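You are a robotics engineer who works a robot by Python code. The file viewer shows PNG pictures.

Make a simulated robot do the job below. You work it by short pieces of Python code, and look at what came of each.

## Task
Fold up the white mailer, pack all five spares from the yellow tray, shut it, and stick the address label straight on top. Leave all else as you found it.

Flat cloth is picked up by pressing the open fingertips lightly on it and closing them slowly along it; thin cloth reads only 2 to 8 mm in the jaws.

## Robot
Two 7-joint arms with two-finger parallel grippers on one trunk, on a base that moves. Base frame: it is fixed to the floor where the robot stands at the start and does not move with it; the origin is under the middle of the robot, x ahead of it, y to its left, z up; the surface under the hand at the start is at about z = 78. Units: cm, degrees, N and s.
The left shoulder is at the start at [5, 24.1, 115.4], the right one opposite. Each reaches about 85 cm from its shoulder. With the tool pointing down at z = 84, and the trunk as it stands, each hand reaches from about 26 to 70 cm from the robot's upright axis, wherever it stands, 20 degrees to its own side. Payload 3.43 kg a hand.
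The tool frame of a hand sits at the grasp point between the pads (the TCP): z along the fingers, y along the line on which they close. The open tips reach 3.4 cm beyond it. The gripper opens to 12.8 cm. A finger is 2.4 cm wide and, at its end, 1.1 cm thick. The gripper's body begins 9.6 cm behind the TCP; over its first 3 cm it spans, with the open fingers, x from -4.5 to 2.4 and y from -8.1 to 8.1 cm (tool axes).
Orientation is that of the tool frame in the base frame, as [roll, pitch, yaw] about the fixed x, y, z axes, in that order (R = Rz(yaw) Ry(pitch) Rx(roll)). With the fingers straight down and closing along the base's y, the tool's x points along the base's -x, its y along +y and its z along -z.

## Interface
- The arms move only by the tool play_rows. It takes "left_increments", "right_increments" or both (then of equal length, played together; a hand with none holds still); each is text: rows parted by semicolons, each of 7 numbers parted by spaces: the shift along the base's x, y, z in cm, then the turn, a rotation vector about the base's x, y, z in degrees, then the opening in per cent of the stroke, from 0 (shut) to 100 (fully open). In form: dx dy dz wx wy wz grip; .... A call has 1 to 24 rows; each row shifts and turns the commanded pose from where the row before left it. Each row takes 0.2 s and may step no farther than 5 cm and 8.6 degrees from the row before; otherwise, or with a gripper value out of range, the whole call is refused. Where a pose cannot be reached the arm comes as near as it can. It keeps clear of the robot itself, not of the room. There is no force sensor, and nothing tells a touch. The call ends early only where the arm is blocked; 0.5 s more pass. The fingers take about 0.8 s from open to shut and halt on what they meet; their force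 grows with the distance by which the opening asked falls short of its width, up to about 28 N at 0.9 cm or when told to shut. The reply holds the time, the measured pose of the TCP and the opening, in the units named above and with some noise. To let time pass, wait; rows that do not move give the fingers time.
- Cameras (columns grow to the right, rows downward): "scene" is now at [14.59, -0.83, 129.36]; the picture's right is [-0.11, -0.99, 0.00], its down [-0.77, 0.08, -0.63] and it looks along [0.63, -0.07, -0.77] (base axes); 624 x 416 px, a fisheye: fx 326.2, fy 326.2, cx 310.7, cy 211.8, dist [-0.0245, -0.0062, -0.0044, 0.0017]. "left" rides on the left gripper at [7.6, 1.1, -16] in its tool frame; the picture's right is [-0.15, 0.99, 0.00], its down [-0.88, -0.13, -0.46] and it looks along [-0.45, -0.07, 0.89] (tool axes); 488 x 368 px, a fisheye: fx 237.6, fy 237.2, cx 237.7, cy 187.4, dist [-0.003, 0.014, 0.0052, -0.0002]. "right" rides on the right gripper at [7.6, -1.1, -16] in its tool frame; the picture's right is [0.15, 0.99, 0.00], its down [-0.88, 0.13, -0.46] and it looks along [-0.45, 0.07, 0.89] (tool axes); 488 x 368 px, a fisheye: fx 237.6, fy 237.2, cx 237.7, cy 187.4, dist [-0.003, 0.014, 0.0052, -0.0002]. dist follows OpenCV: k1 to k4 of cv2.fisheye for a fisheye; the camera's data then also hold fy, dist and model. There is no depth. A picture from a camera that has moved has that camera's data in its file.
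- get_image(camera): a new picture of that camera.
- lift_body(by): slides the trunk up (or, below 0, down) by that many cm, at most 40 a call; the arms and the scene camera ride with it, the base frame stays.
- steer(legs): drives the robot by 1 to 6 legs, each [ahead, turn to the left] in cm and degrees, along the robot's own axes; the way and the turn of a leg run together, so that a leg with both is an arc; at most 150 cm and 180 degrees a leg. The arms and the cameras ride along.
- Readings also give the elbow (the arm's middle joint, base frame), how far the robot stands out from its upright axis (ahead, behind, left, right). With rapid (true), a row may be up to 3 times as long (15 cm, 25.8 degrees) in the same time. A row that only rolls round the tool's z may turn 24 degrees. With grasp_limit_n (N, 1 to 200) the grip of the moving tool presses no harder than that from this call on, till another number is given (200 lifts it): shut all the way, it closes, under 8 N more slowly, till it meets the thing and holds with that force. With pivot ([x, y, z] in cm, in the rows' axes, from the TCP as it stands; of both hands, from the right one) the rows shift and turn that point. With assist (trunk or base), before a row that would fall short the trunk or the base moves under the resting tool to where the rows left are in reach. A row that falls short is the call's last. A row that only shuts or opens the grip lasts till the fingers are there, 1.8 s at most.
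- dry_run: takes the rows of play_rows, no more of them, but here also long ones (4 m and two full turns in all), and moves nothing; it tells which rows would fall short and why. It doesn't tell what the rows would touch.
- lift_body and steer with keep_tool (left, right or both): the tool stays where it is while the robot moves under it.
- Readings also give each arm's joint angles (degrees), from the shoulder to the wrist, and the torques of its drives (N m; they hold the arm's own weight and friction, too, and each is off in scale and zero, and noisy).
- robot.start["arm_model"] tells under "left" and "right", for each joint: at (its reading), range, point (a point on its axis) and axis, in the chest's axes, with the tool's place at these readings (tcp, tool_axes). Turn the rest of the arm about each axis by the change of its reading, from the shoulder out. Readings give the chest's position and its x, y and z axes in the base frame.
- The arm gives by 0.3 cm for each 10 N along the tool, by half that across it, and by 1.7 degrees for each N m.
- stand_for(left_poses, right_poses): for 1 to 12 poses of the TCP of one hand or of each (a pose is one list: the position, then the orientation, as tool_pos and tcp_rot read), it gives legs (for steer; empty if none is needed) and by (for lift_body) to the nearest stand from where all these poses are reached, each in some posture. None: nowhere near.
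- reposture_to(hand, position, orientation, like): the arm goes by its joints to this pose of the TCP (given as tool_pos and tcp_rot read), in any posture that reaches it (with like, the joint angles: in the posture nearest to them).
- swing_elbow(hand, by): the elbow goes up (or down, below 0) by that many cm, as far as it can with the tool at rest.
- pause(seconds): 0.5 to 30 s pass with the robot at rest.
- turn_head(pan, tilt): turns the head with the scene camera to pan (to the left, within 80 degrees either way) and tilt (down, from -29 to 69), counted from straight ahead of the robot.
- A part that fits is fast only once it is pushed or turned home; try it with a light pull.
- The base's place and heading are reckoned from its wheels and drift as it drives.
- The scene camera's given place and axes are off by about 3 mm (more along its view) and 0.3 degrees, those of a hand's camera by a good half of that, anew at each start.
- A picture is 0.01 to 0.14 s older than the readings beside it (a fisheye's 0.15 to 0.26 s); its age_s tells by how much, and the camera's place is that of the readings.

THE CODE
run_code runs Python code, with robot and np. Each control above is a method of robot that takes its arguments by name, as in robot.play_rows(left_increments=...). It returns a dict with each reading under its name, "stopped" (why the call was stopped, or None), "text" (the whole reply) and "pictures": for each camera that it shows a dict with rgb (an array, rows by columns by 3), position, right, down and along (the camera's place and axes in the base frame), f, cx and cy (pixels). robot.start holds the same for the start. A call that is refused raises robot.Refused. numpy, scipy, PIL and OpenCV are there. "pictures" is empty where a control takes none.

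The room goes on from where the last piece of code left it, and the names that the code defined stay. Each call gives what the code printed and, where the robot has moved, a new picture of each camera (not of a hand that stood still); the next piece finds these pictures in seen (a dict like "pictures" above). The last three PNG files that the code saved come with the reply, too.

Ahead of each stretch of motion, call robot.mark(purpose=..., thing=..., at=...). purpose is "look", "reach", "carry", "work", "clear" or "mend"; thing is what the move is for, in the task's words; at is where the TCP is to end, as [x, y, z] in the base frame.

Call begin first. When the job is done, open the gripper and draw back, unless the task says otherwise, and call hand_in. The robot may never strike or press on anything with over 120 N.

Request:
begin()

```text
The code runs in /workdir/runs/start0.
t: 0.0
left_tool_pos: [43.66, 5.94, 108.65]
left_tcp_rot: [180.0, 0.1, -180.0]
left_width: 12.8
left_joint angles: [114.7, 21.0, -91.4, 90.2, -66.9, 97.1, -109.5]
left_joint torques: [13.88, 0.37, 5.99, -1.63, 0.01, 0.17, -0.03]
left_elbow: [31.93, 33.36, 127.85]
right_tool_pos: [39.05, -20.35, 102.31]
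right_tcp_rot: [180.0, 0.0, 180.0]
right_width: 12.81
right_joint angles: [89.8, 48.4, -69.1, 115.7, -80.8, 108.6, -111.2]
right_joint torques: [11.3, -1.16, 4.14, -1.37, 0.15, -0.03, 0.19]
right_elbow: [27.0, -46.01, 116.15]
trunk travel left (down, up): [-32.5, 7.6]
robot x, y, heading: [-0.21, -0.02, -0.1]
stands out: [48.2, 28.0, 39.1, 52.7]
chest position: [-0.07, -0.0, 115.5]
chest axes: [[1.0, 0.0, 0.0], [0.0, 1.0, 0.0], [0.0, 0.0, 1.0]]
head pan, tilt: [-6.3, 50.7]
at 0 s; pictures: scene, right, left
```

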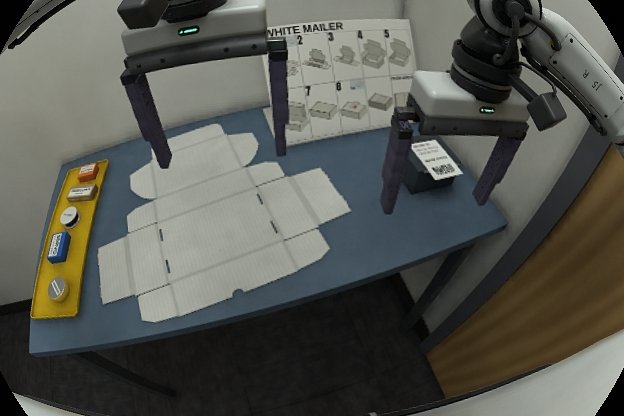

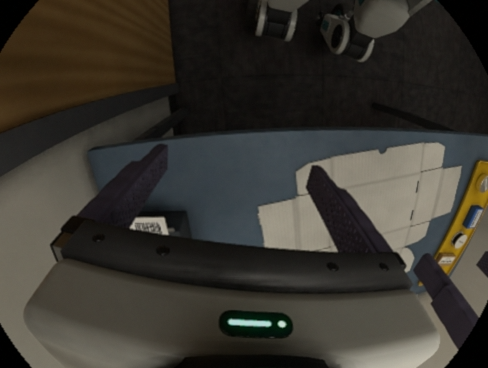

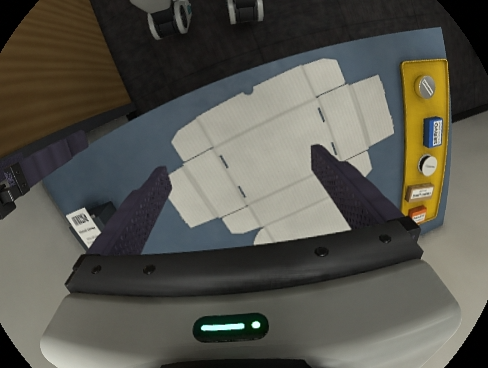

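```python
from PIL import Image
import cv2
print(robot.start.keys())
P=robot.start['pictures']
for k,v in P.items():
    print(k,{a:(b if a!='rgb' else b.shape) for a,b in v.items()})
print(robot.start['arm_model'])
def save(img,name,box=None,s=3):
    im=Image.fromarray(np.asarray(img).astype(np.uint8))
    if box: im=im.crop(box)
    im=im.resize((int(im.width*s),int(im.height*s)),Image.BICUBIC)
    im.save(name)
save(P['scene']['rgb'],'a.png',(250,10,430,150),7)
save(P['scene']['rgb'],'b.png',(20,110,370,340),4)
```

```text
dict_keys(['stopped', 'text', 't', 'left_tool_pos', 'left_tcp_rot', 'left_width', 'left_joint angles', 'left_joint torques', 'left_elbow', 'right_tool_pos', 'right_tcp_rot', 'right_width', 'right_joint angles', 'right_joint torques', 'right_elbow', 'trunk travel left (down, up)', 'robot x, y, heading', 'stands out', 'chest position', 'chest axes', 'head pan, tilt', 'pictures', 'arm_model'])
scene {'position': array([ 14.59,  -0.83, 129.36]), 'right': array([-0.1092, -0.994 ,  0.    ]), 'down': array([-0.7695,  0.0846, -0.633 ]), 'along': array([ 0.6292, -0.0691, -0.7741]), 'f': 326.2, 'cx': 310.7, 'cy': 211.8, 'fy': 326.2, 'dist': array([-0.0245, -0.0062, -0.0044,  0.0017]), 'model': 'fisheye', 'age_s': 0.174, 'rgb': (416, 624, 3)}
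right {'position': array([ 31.46, -21.41, 118.18]), 'right': array([-0.1466,  0.9892,  0.001 ]), 'down': array([0.8806, 0.13  , 0.4557]), 'along': array([ 0.4507,  0.0677, -0.8901]), 'f': 237.6, 'cx': 237.7, 'cy': 187.4, 'fy': 237.2, 'dist': array([-0.003 ,  0.014 ,  0.0052, -0.0002]), 'model': 'fisheye', 'age_s': 0.217, 'rgb': (368, 488, 3)}
left {'position': array([ 36.07,   7.21, 124.54]), 'right': array([ 0.1448,  0.9895, -0.0014]), 'down': array([ 0.8808, -0.1283,  0.4558]), 'along': array([ 0.4507, -0.0673, -0.8901]), 'f': 237.6, 'cx': 237.7, 'cy': 187.4, 'fy': 237.2, 'dist': array([-0.003 ,  0.014 ,  0.0052, -0.0002]), 'model': 'fisheye', 'age_s': 0.244, 'rgb': (368, 488, 3)}
{'left': {'at': [114.66, 21.0, -91.44, 90.23, -66.86, 97.14, -109.49], 'range': [[-66.0, 170.0], [-23.0, 147.0], [-147.0, 147.0], [2.0, 144.0], [-164.0, 164.0], [-115.0, 115.0], [-172.0, 172.0]], 'point': [[5.0, 17.68, 0.0], [5.0, 24.12, 0.0], [12.89, 27.45, 3.62], [31.97, 33.36, 12.33], [36.87, 25.09, 14.31], [43.65, 6.02, 16.86], [43.65, 6.02, 11.36]], 'axis': [[0.0, -1.0, 0.0], [-0.4172, 0.0, 0.9088], [-0.8485, -0.3583, -0.3895], [0.4089, 0.0234, -0.9123], [-0.3326, 0.9347, -0.1251], [0.9421, 0.3353, 0.0002], [-0.0005, 0.0007, 1.0]], 'slides': [False, False, False, False, False, False, False], 'tcp': [43.66, 6.01, -6.74], 'tool_axes': [[-1.0, -0.0017, -0.0004], [-0.0017, 1.0, -0.0007], [0.0005, -0.0007, -1.0]]}, 'right': {'at': [89.77, 48.39, -69.12, 115.73, -80.83, 108.65, -111.17], 'range': [[-66.0, 170.0], [-23.0, 147.0], [-147.0, 147.0], [2.0, 144.0], [-164.0, 164.0], [-115.0, 115.0], [-172.0, 172.0]], 'point': [[5.0, -17.67, 0.0], [5.0, -24.11, 0.0], [11.18, -31.07, -0.02], [26.99, -46.05, 0.62], [32.08, -38.38, 4.0], [39.06, -20.36, 10.52], [39.06, -20.36, 5.02]], 'axis': [[0.0, -1.0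, 0.0], [-0.004, 0.0, -1.0], [0.6641, -0.7477, -0.0027], [-0.2627, -0.2367, 0.9354], [0.3424, 0.8835, 0.3197], [-0.9324, 0.3613, 0.0], [0.0, 0.0, -1.0]], 'slides': [False, False, False, False, False, False, False], 'tcp': [39.06, -20.36, -13.08], 'tool_axes': [[-1.0, 0.0002, 0.0], [0.0002, 1.0, 0.0], [0.0, 0.0, -1.0]]}}
at 0 s; pictures: a.png, b.png
```

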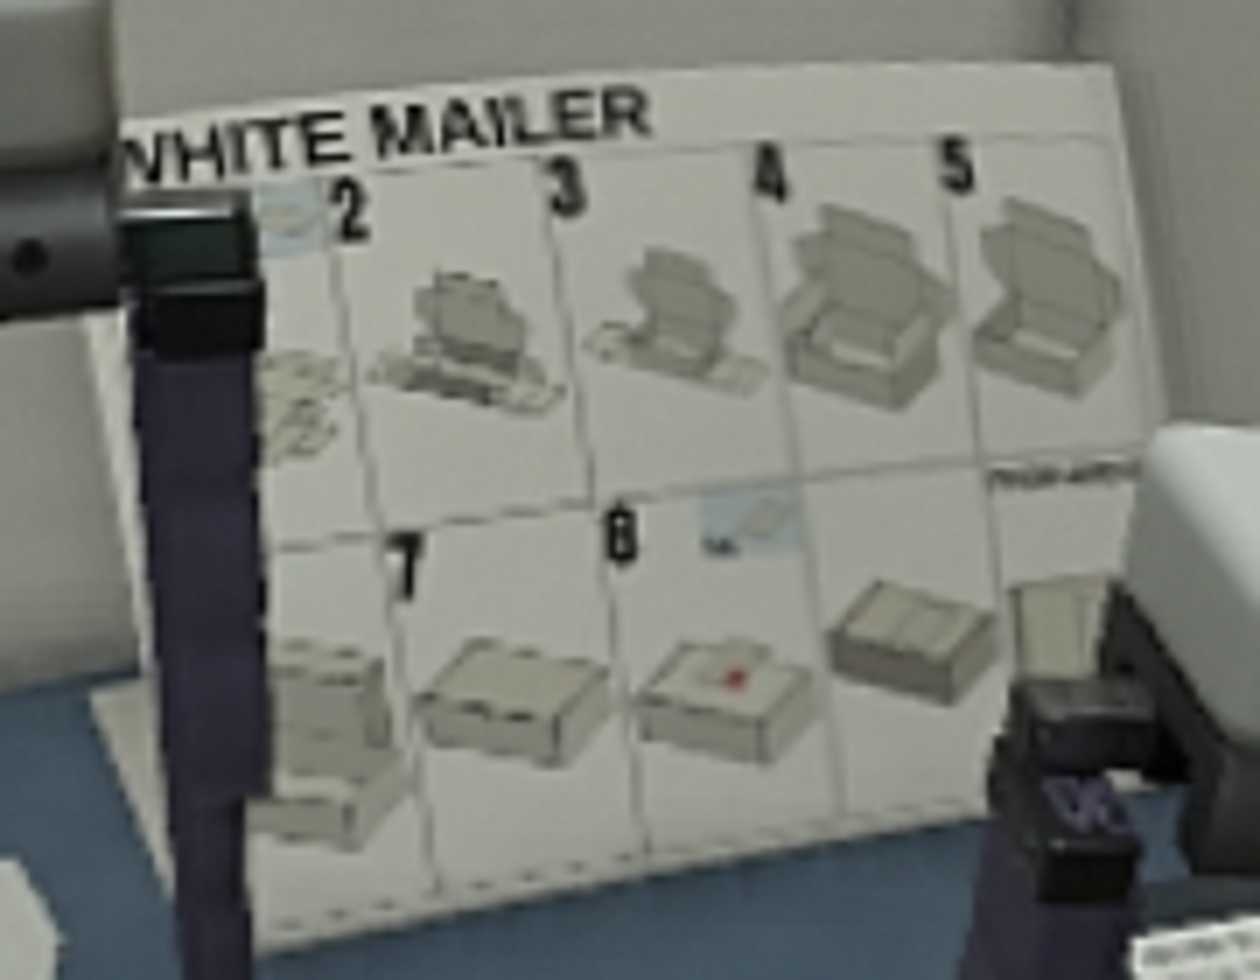

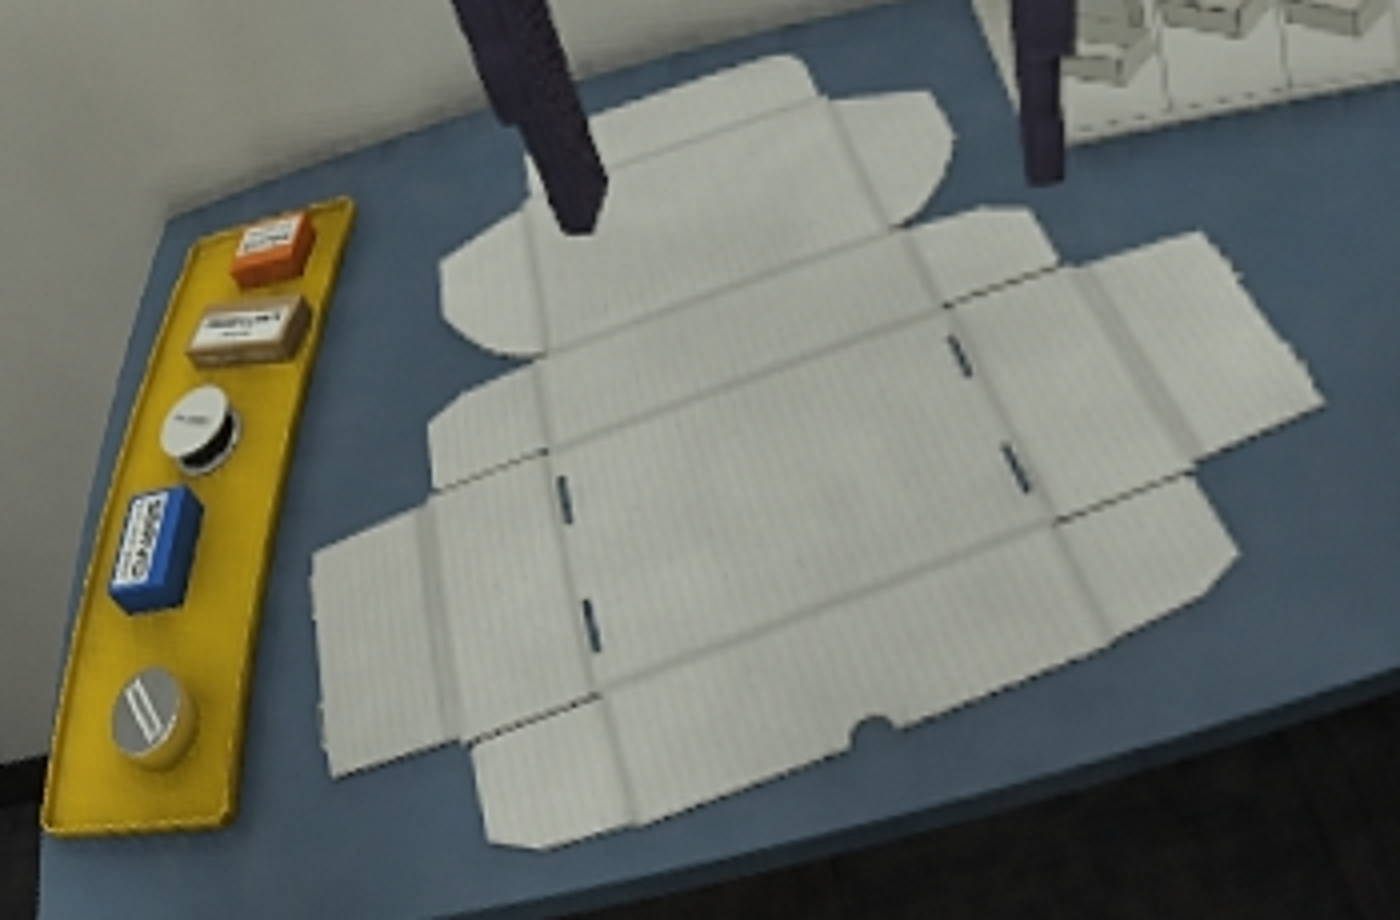

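```python
from PIL import ImageDraw
from scipy.spatial.transform import Rotation as Rot
def proj(c,X):
    X=np.asarray(X,float); d=X-c['position']
    x=d@c['right'];y=d@c['down'];z=d@c['along']
    r=np.hypot(x,y)+1e-12; th=np.arctan2(r,z);k=c['dist']
    td=th*(1+k[0]*th**2+k[1]*th**4+k[2]*th**6+k[3]*th**8)
    return np.stack([c['cx']+c['f']*td*x/r,c['cy']+c['fy']*td*y/r],-1)
def ray(c,uv):
    uv=np.asarray(uv,float)
    a=(uv[...,0]-c['cx'])/c['f'];b=(uv[...,1]-c['cy'])/c['fy']
    td=np.hypot(a,b)+1e-12;th=td.copy();k=c['dist']
    for i in range(20):
        th=td/(1+k[0]*th**2+k[1]*th**4+k[2]*th**6+k[3]*th**8)
    s=np.sin(th)/td
    return (a*s)[...,None]*c['right']+(b*s)[...,None]*c['down']+np.cos(th)[...,None]*c['along']
def onz(c,uv,z):
    d=ray(c,uv);t=(z-c['position'][2])/d[...,2]
    return c['position']+d*t[...,None]
def tri(obs):
    A=np.zeros((3,3));b=np.zeros(3)
    for c,uv in obs:
        d=ray(c,np.array(uv,float));M=np.eye(3)-np.outer(d,d);A+=M;b+=M@c['position']
    X=np.linalg.solve(A,b)
    return X,[np.round(proj(c,X)-uv,1) for c,uv in obs]
def ortho(c,z,xr,yr,s=12,name=None,grid=5):
    xs=np.arange(xr[1],xr[0],-1/s);ys=np.arange(yr[1],yr[0],-1/s)
    X,Y=np.meshgrid(xs,ys,indexing='ij')
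    uv=proj(c,np.stack([X,Y,np.full_like(X,z)],-1)).astype(np.float32)
    o=cv2.remap(np.asarray(c['rgb']).astype(np.uint8),uv[...,0],uv[...,1],cv2.INTER_CUBIC)
    if name:
        im=Image.fromarray(o);d=ImageDraw.Draw(im)
        if grid:
            for x in np.arange(np.ceil(xr[0]/grid)*grid,xr[1],grid):
                d.text((2,(xr[1]-x)*s-5),'%g'%x,fill=(255,0,0))
                for y in np.arange(np.ceil(yr[0]/grid)*grid,yr[1],grid):
                    px,py=(yr[1]-y)*s,(xr[1]-x)*s
                    d.line([px-3,py,px+3,py],fill=(255,0,0));d.line([px,py-3,px,py+3],fill=(255,0,0))
            for y in np.arange(np.ceil(yr[0]/grid)*grid,yr[1],grid):
                d.text(((yr[1]-y)*s-5,2),'%g'%y,fill=(255,0,0))
        im.save(name)
    return o
ortho(P['scene'],78,(20,100),(-50,65),12,'a.png')
ortho(P['left'],78,(20,100),(-50,65),12,'b.png')
ortho(P['right'],78,(20,100),(-50,65),12,'c.png');
```

```text
at 0 s; pictures: a.png, b.png, c.png
```

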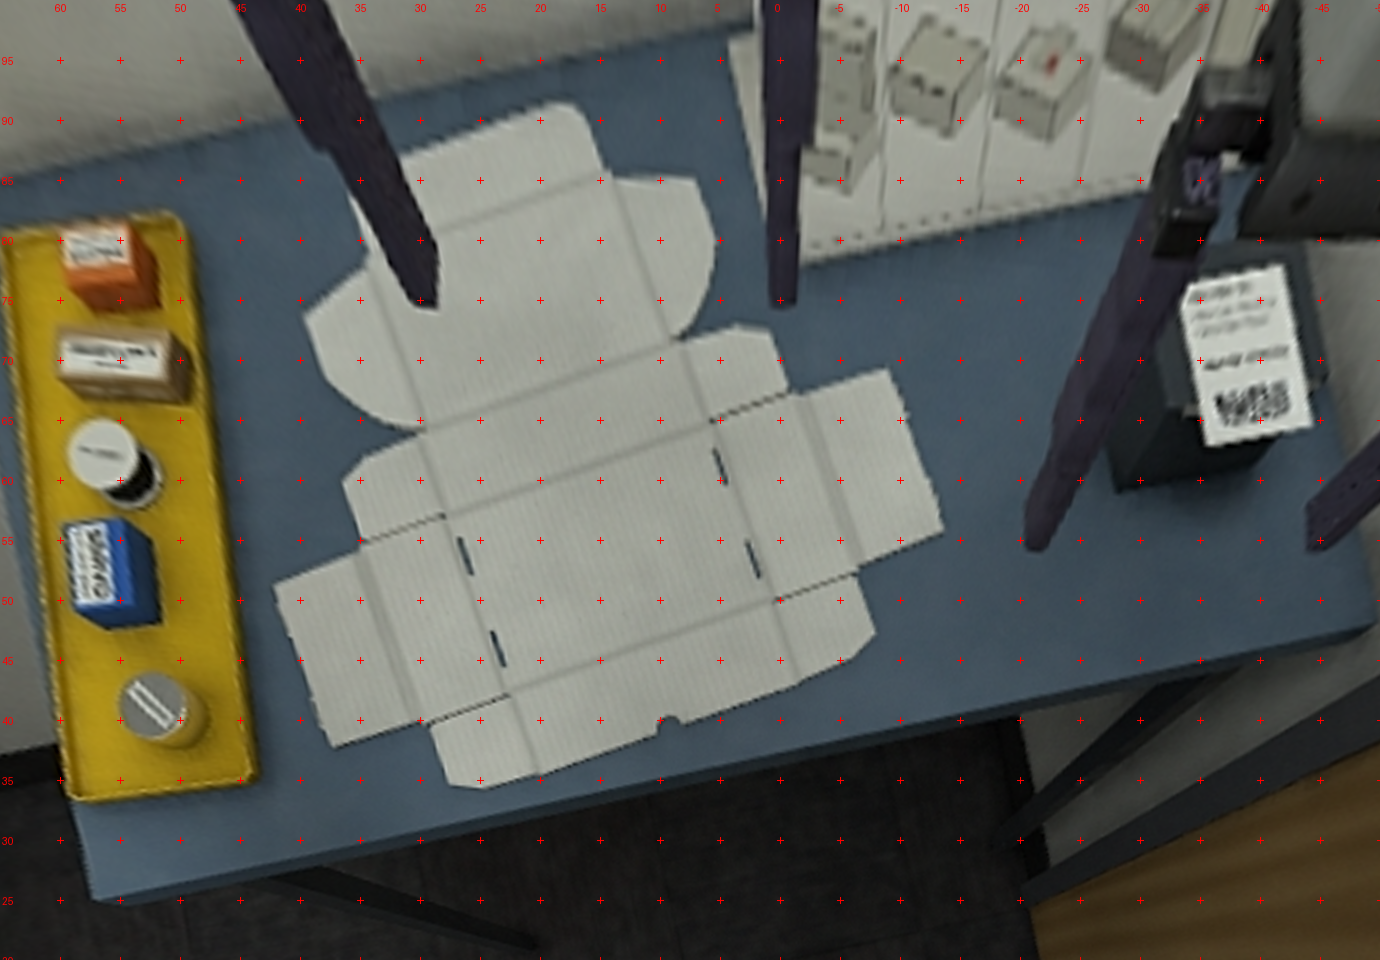

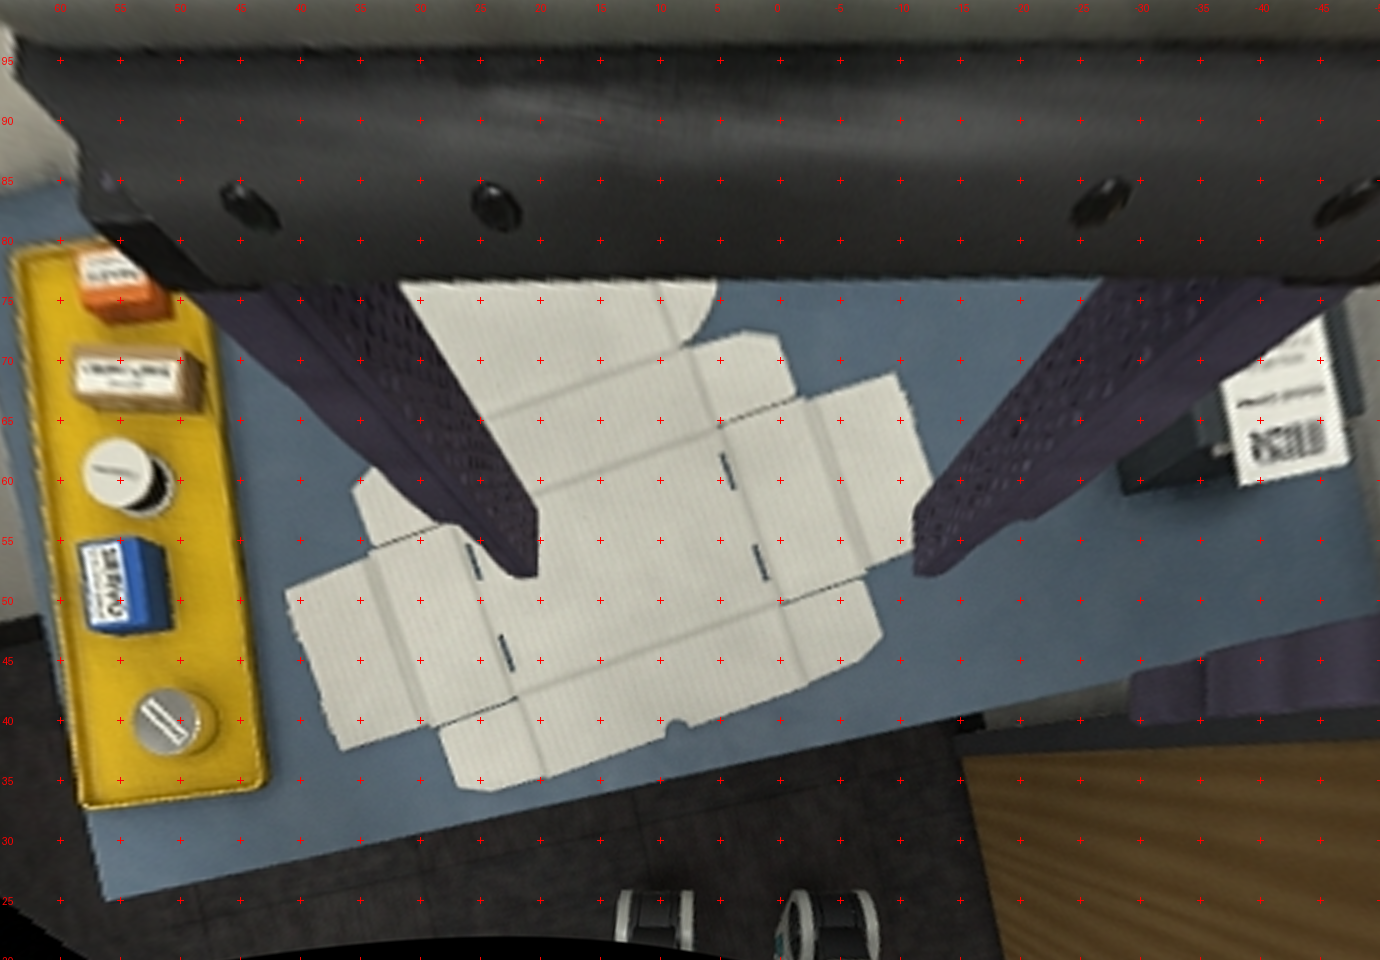

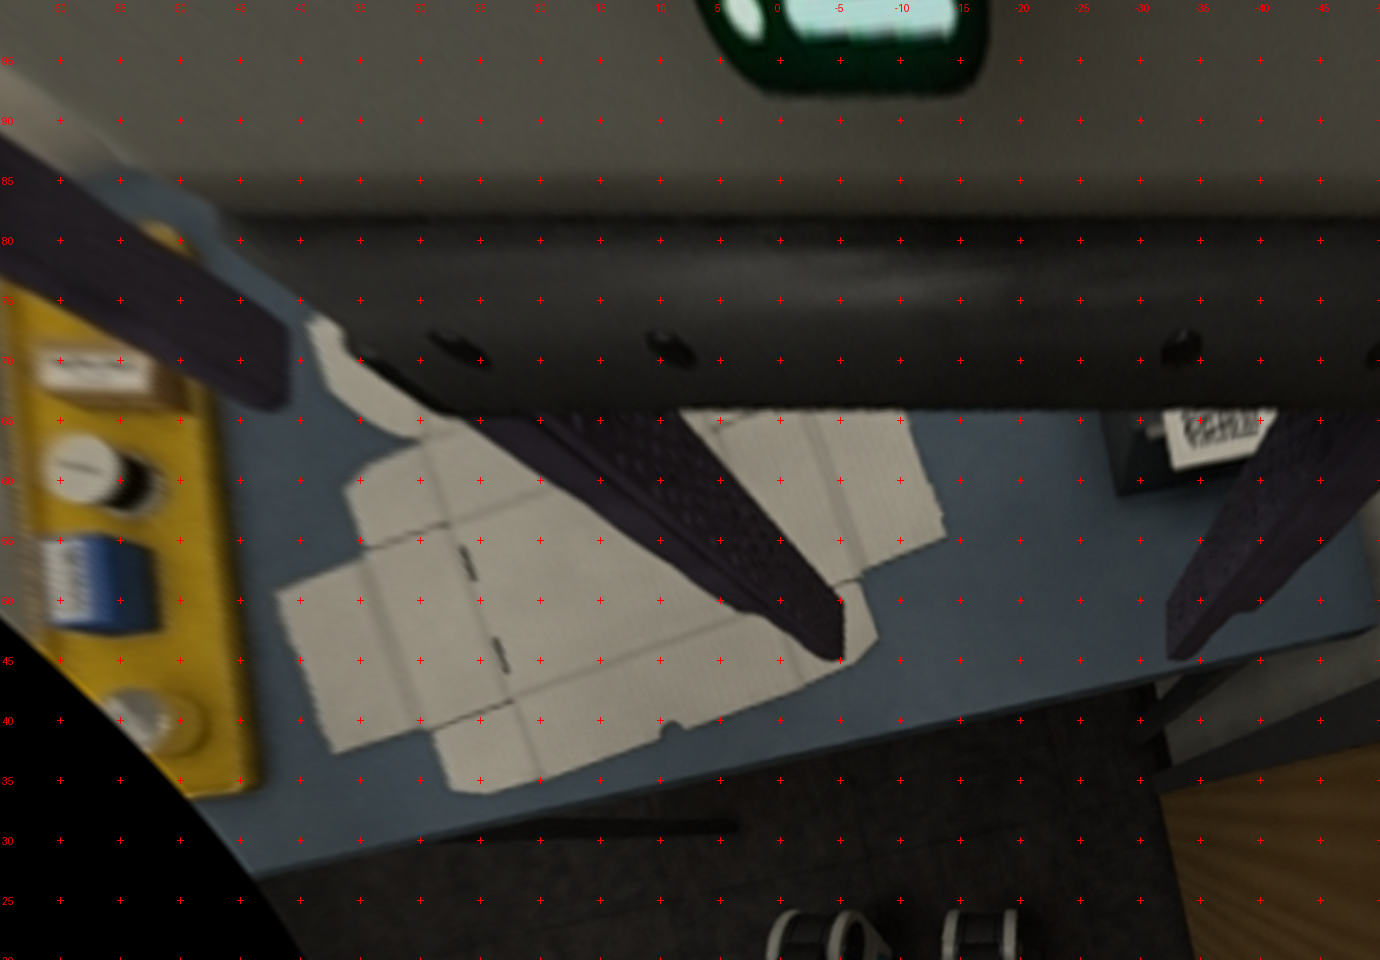

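```python
def grab(cam,n=4):
    ims=[]
    for i in range(n):
        r=robot.get_image(camera=cam); c=r['pictures'][cam]; ims.append(np.asarray(c['rgb']).astype(float))
    c=dict(c); c['rgb']=np.mean(ims,0); return c
S0=grab('scene',6);L0=grab('left',6);R0=grab('right',6)
class Fr:
    def __init__(s,x,y,a): s.o=np.array([x,y,0.]);s.a=a;s.R=Rot.from_euler('z',a,degrees=True).as_matrix()
    def w(s,p): return np.asarray(p,float)@s.R.T+s.o
    def l(s,p): return (np.asarray(p,float)-s.o)@s.R
B=Fr(53.5,13.8,19.7)
def orthoB(c,z,xr,yr,s=18,name=None,grid=2,F=None,gain=None):
    F=F or B
    xs=np.arange(xr[1],xr[0],-1/s);ys=np.arange(yr[1],yr[0],-1/s)
    X,Y=np.meshgrid(xs,ys,indexing='ij')
    uv=proj(c,F.w(np.stack([X,Y,np.full_like(X,z)],-1))).astype(np.float32)
    o=cv2.remap(np.asarray(c['rgb']).astype(np.float32),uv[...,0],uv[...,1],cv2.INTER_CUBIC)
    if gain: o=(o-gain[0])*255/(gain[1]-gain[0])
    o=np.clip(o,0,255).astype(np.uint8)
    if name:
        im=Image.fromarray(o);d=ImageDraw.Draw(im)
        if grid:
            for x in np.arange(np.ceil(xr[0]/grid)*grid,xr[1],grid):
                d.text((2,(xr[1]-x)*s-5),'%g'%x,fill=(255,0,0))
                for y in np.arange(np.ceil(yr[0]/grid)*grid,yr[1],grid):
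                    px,py=(yr[1]-y)*s,(xr[1]-x)*s
                    d.line([px-2,py,px+2,py],fill=(255,0,0));d.line([px,py-2,px,py+2],fill=(255,0,0))
            for y in np.arange(np.ceil(yr[0]/grid)*grid,yr[1],grid):
                d.text(((yr[1]-y)*s-5,2),'%g'%y,fill=(255,0,0))
        im.save(name)
    return o
orthoB(S0,78,(-22,42),(-30,30),20,'a.png',gain=(40,220))
orthoB(L0,78,(-22,20),(-30,30),22,'b.png',gain=(40,220))
save(S0['rgb'],'c.png',(380,110,500,220),9)
```

```text
at 0 s; pictures: a.png, b.png, c.png
```

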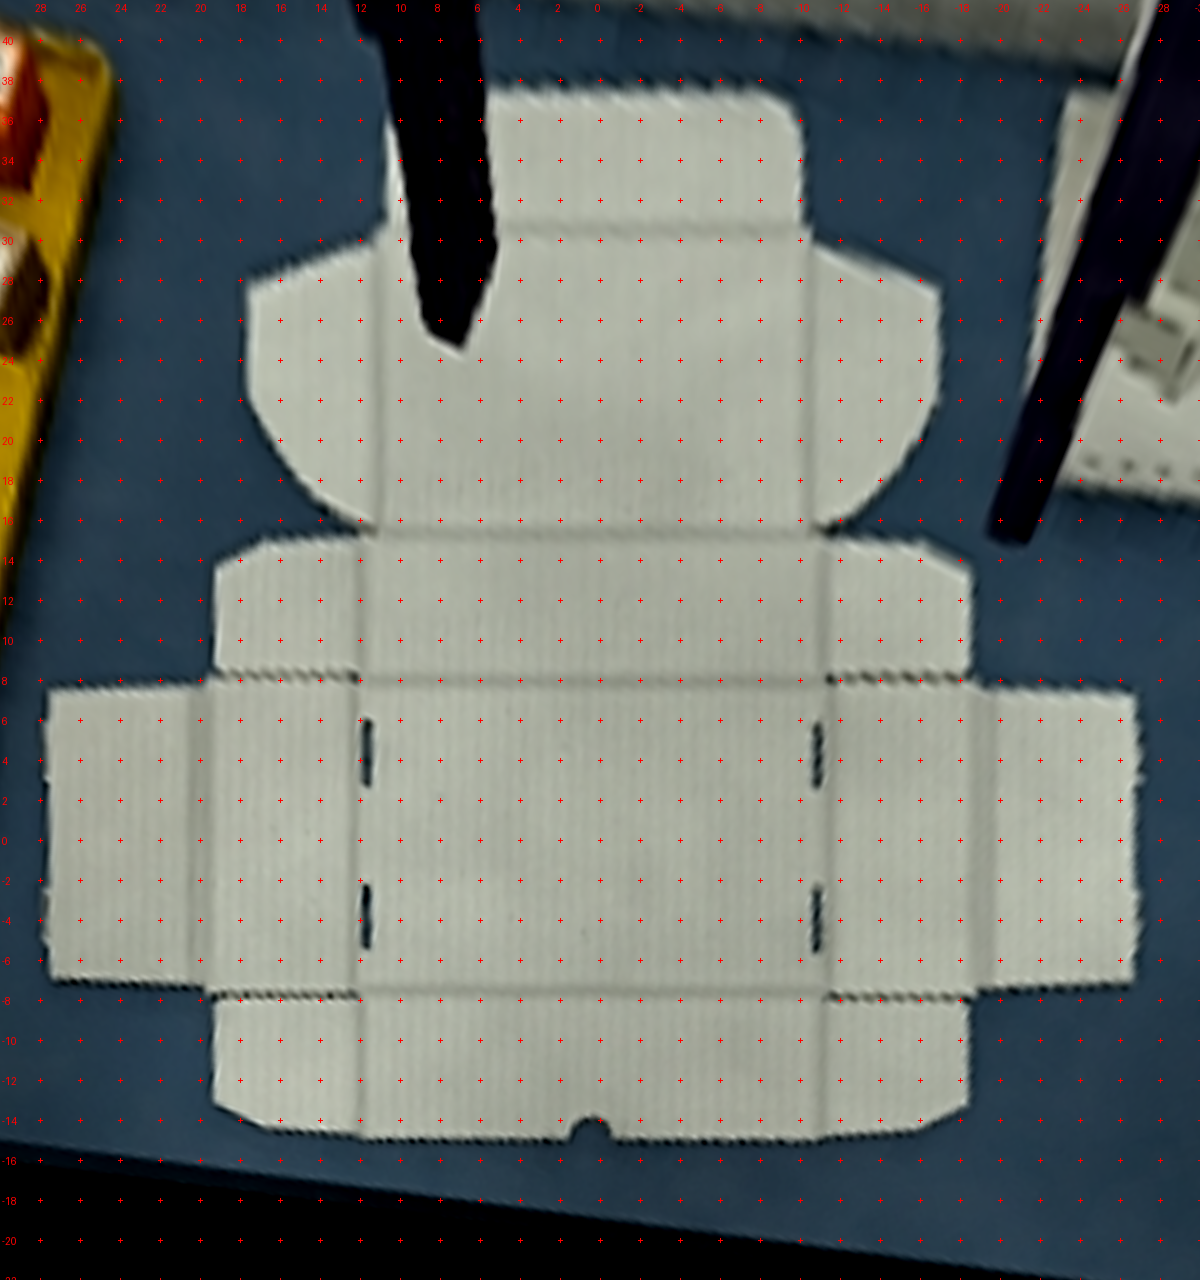

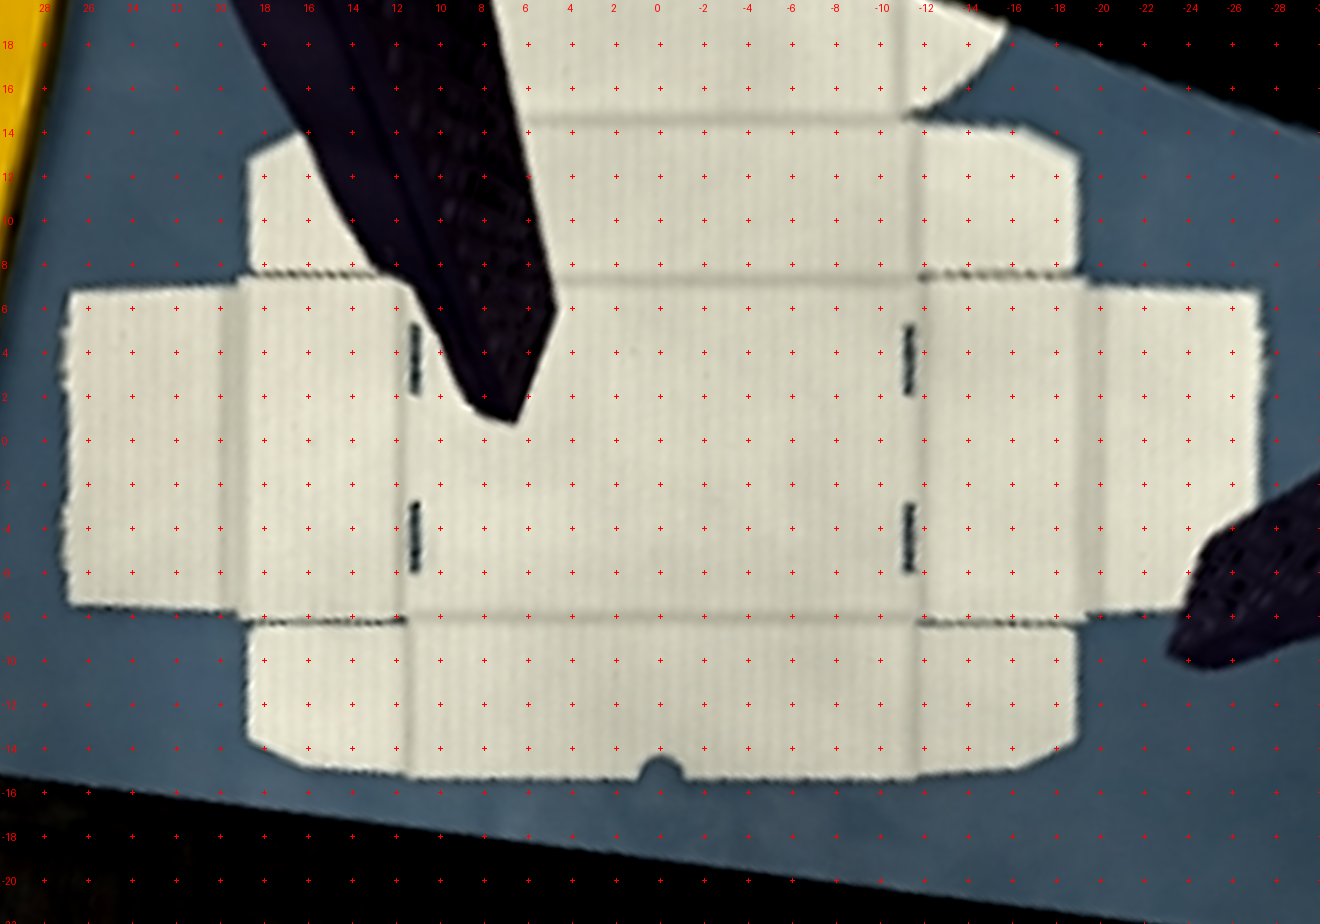

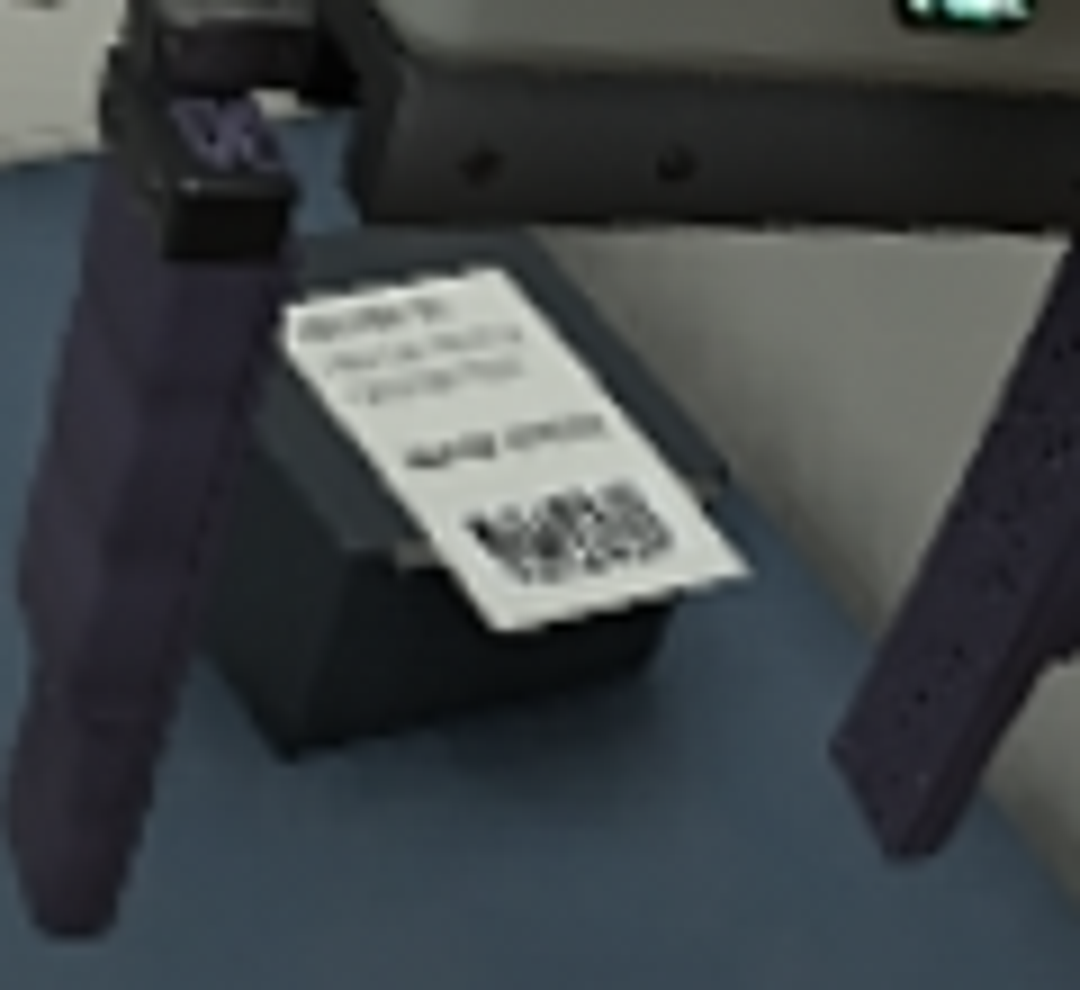

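```python
def gam(img,g=0.55): return 255*(np.clip(img,0,255)/255)**g
save(gam(S0['rgb']),'a.png',(100,0,310,185),6)
save(gam(S0['rgb']),'b.png',(370,0,624,230),5)
save(gam(L0['rgb']),'c.png',(0,110,488,330),3)
```

```text
at 0 s; pictures: a.png, b.png, c.png
```

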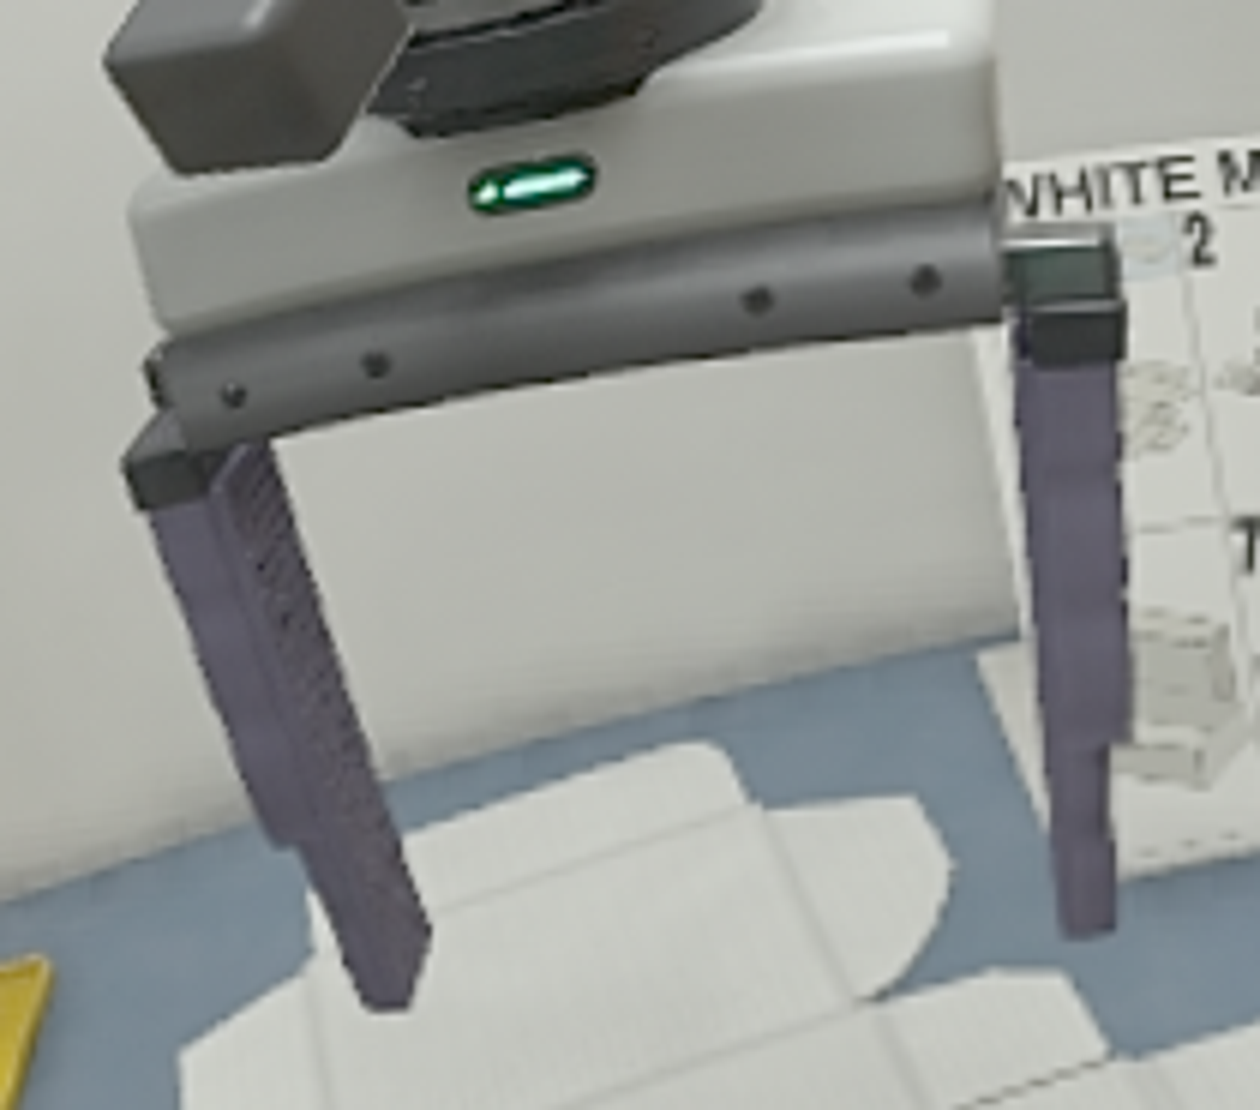

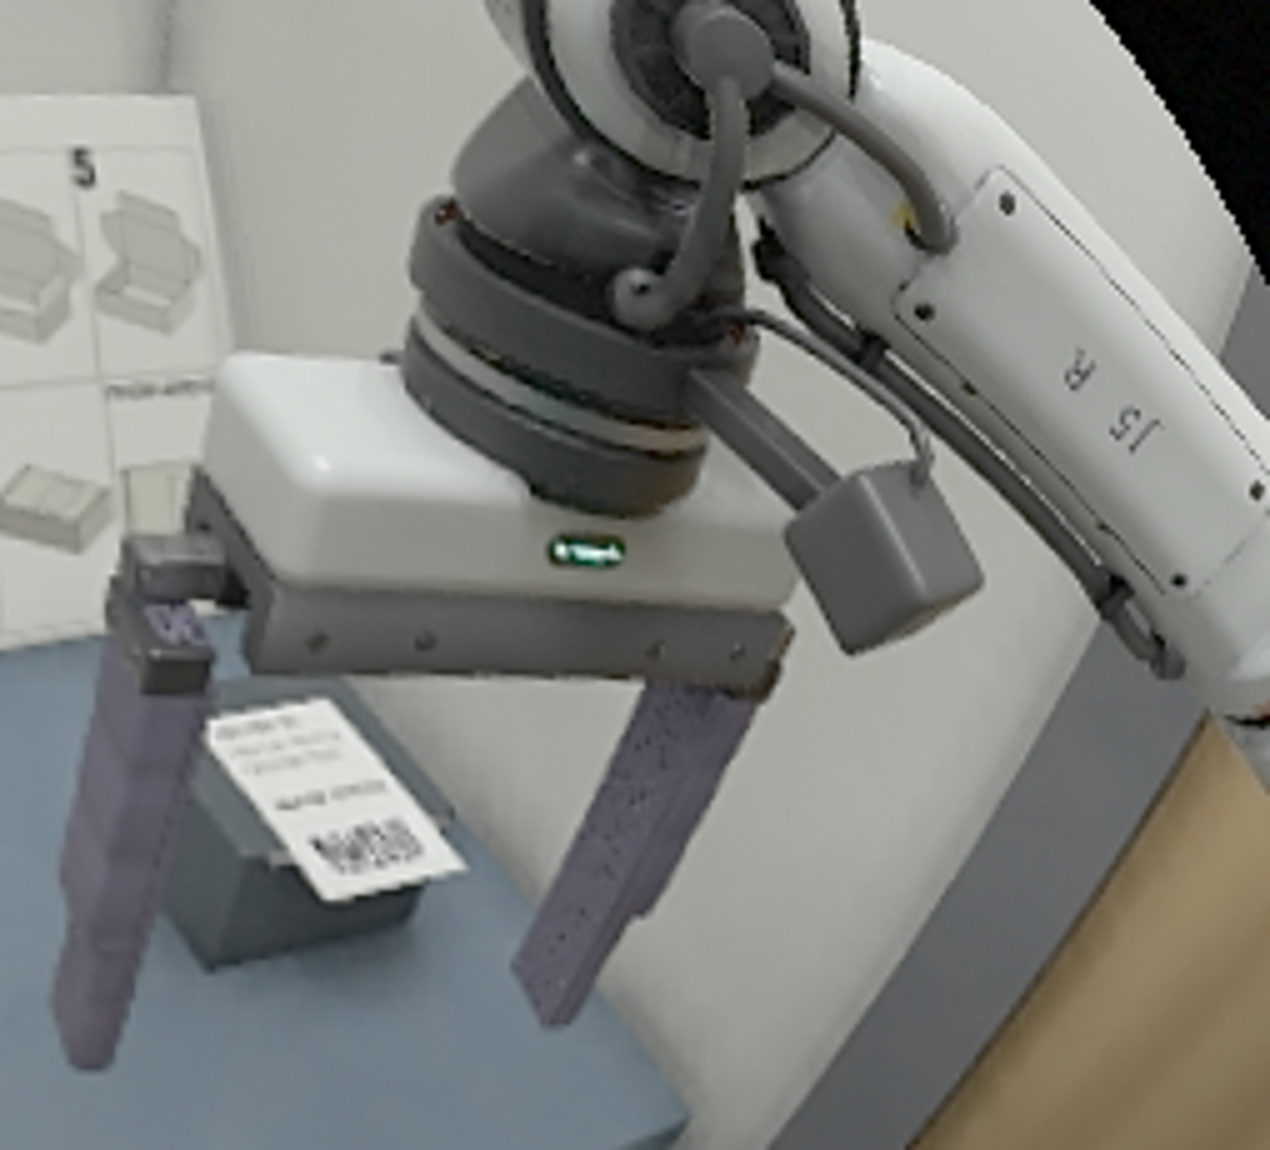

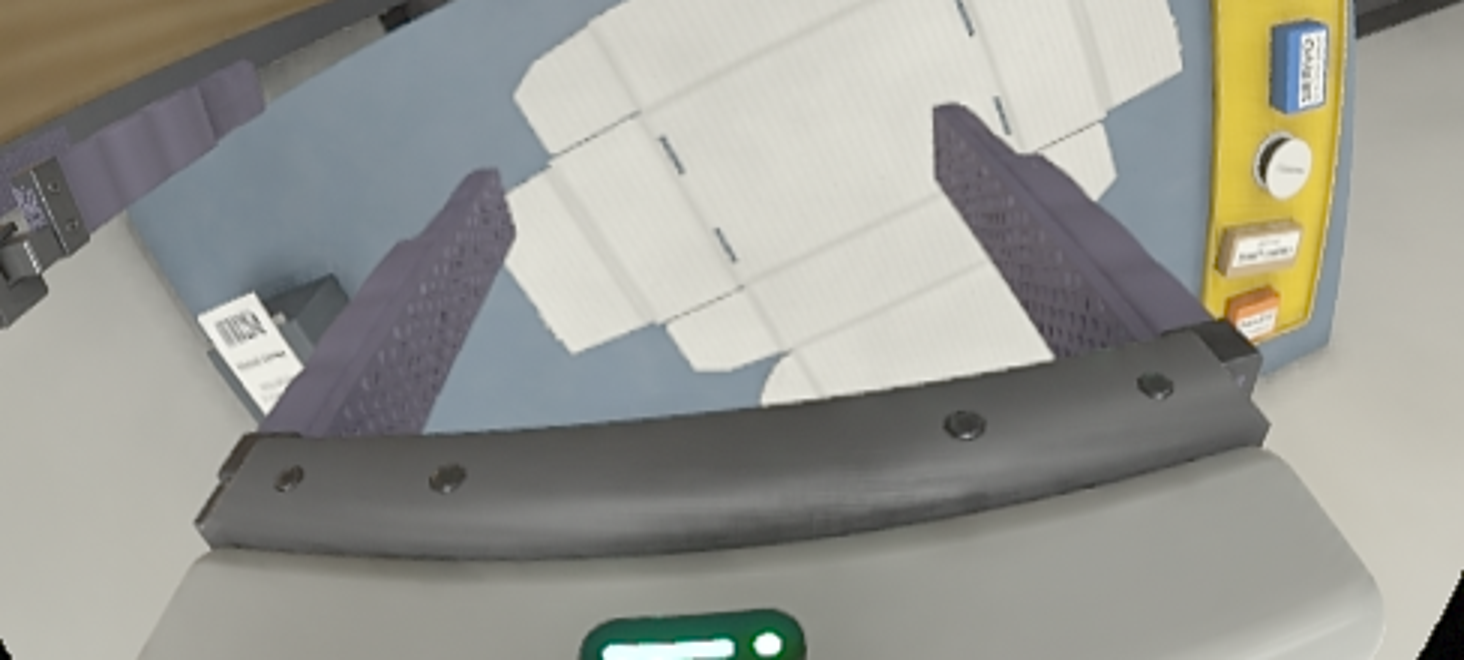

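```python
def RM(rpy): return Rot.from_euler('xyz',rpy,degrees=True).as_matrix()
def boxedges(lo,hi):
    c=np.array([[x,y,z] for x in (lo[0],hi[0]) for y in (lo[1],hi[1]) for z in (lo[2],hi[2])],float)
    return [(c[i],c[j]) for i in range(8) for j in range(i+1,8) if bin(i^j).count('1')==1]
def finger_edges(p,R,w):
    E=[]
    for s in (1,-1):
        E+=boxedges([-1.2,s*w/2,-9.6],[1.2,s*(w/2+1.1),3.4])
    return [(p+R@a,p+R@b) for a,b in E]
def overlay(c,E,name,box=None,s=4,g=0.7,cols=None,pts=None):
    im=Image.fromarray(gam(np.asarray(c['rgb']).astype(float),g).astype(np.uint8))
    box=box or (0,0,im.width,im.height)
    im=im.crop(box);im=im.resize((int(im.width*s),int(im.height*s)),Image.BICUBIC);d=ImageDraw.Draw(im)
    for i,(a,b) in enumerate(E):
        uv=(proj(c,np.linspace(a,b,12))+0.5-box[:2])*s
        d.line([tuple(u) for u in uv],fill=(cols[i] if cols else (255,0,0)),width=1)
    im.save(name)
st=robot.start
EL=finger_edges(np.array(st['left_tool_pos']),RM(st['left_tcp_rot']),12.8)
ER=finger_edges(np.array(st['right_tool_pos']),RM(st['right_tcp_rot']),12.8)
overlay(S0,EL+ER,'a.png',(110,50,310,185),7)
overlay(S0,EL+ER,'b.png',(370,110,550,230),7)
overlay(L0,EL+ER,'c.png',(0,120,400,270),3.7)
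```

```text
at 0 s; pictures: a.png, b.png, c.png
```

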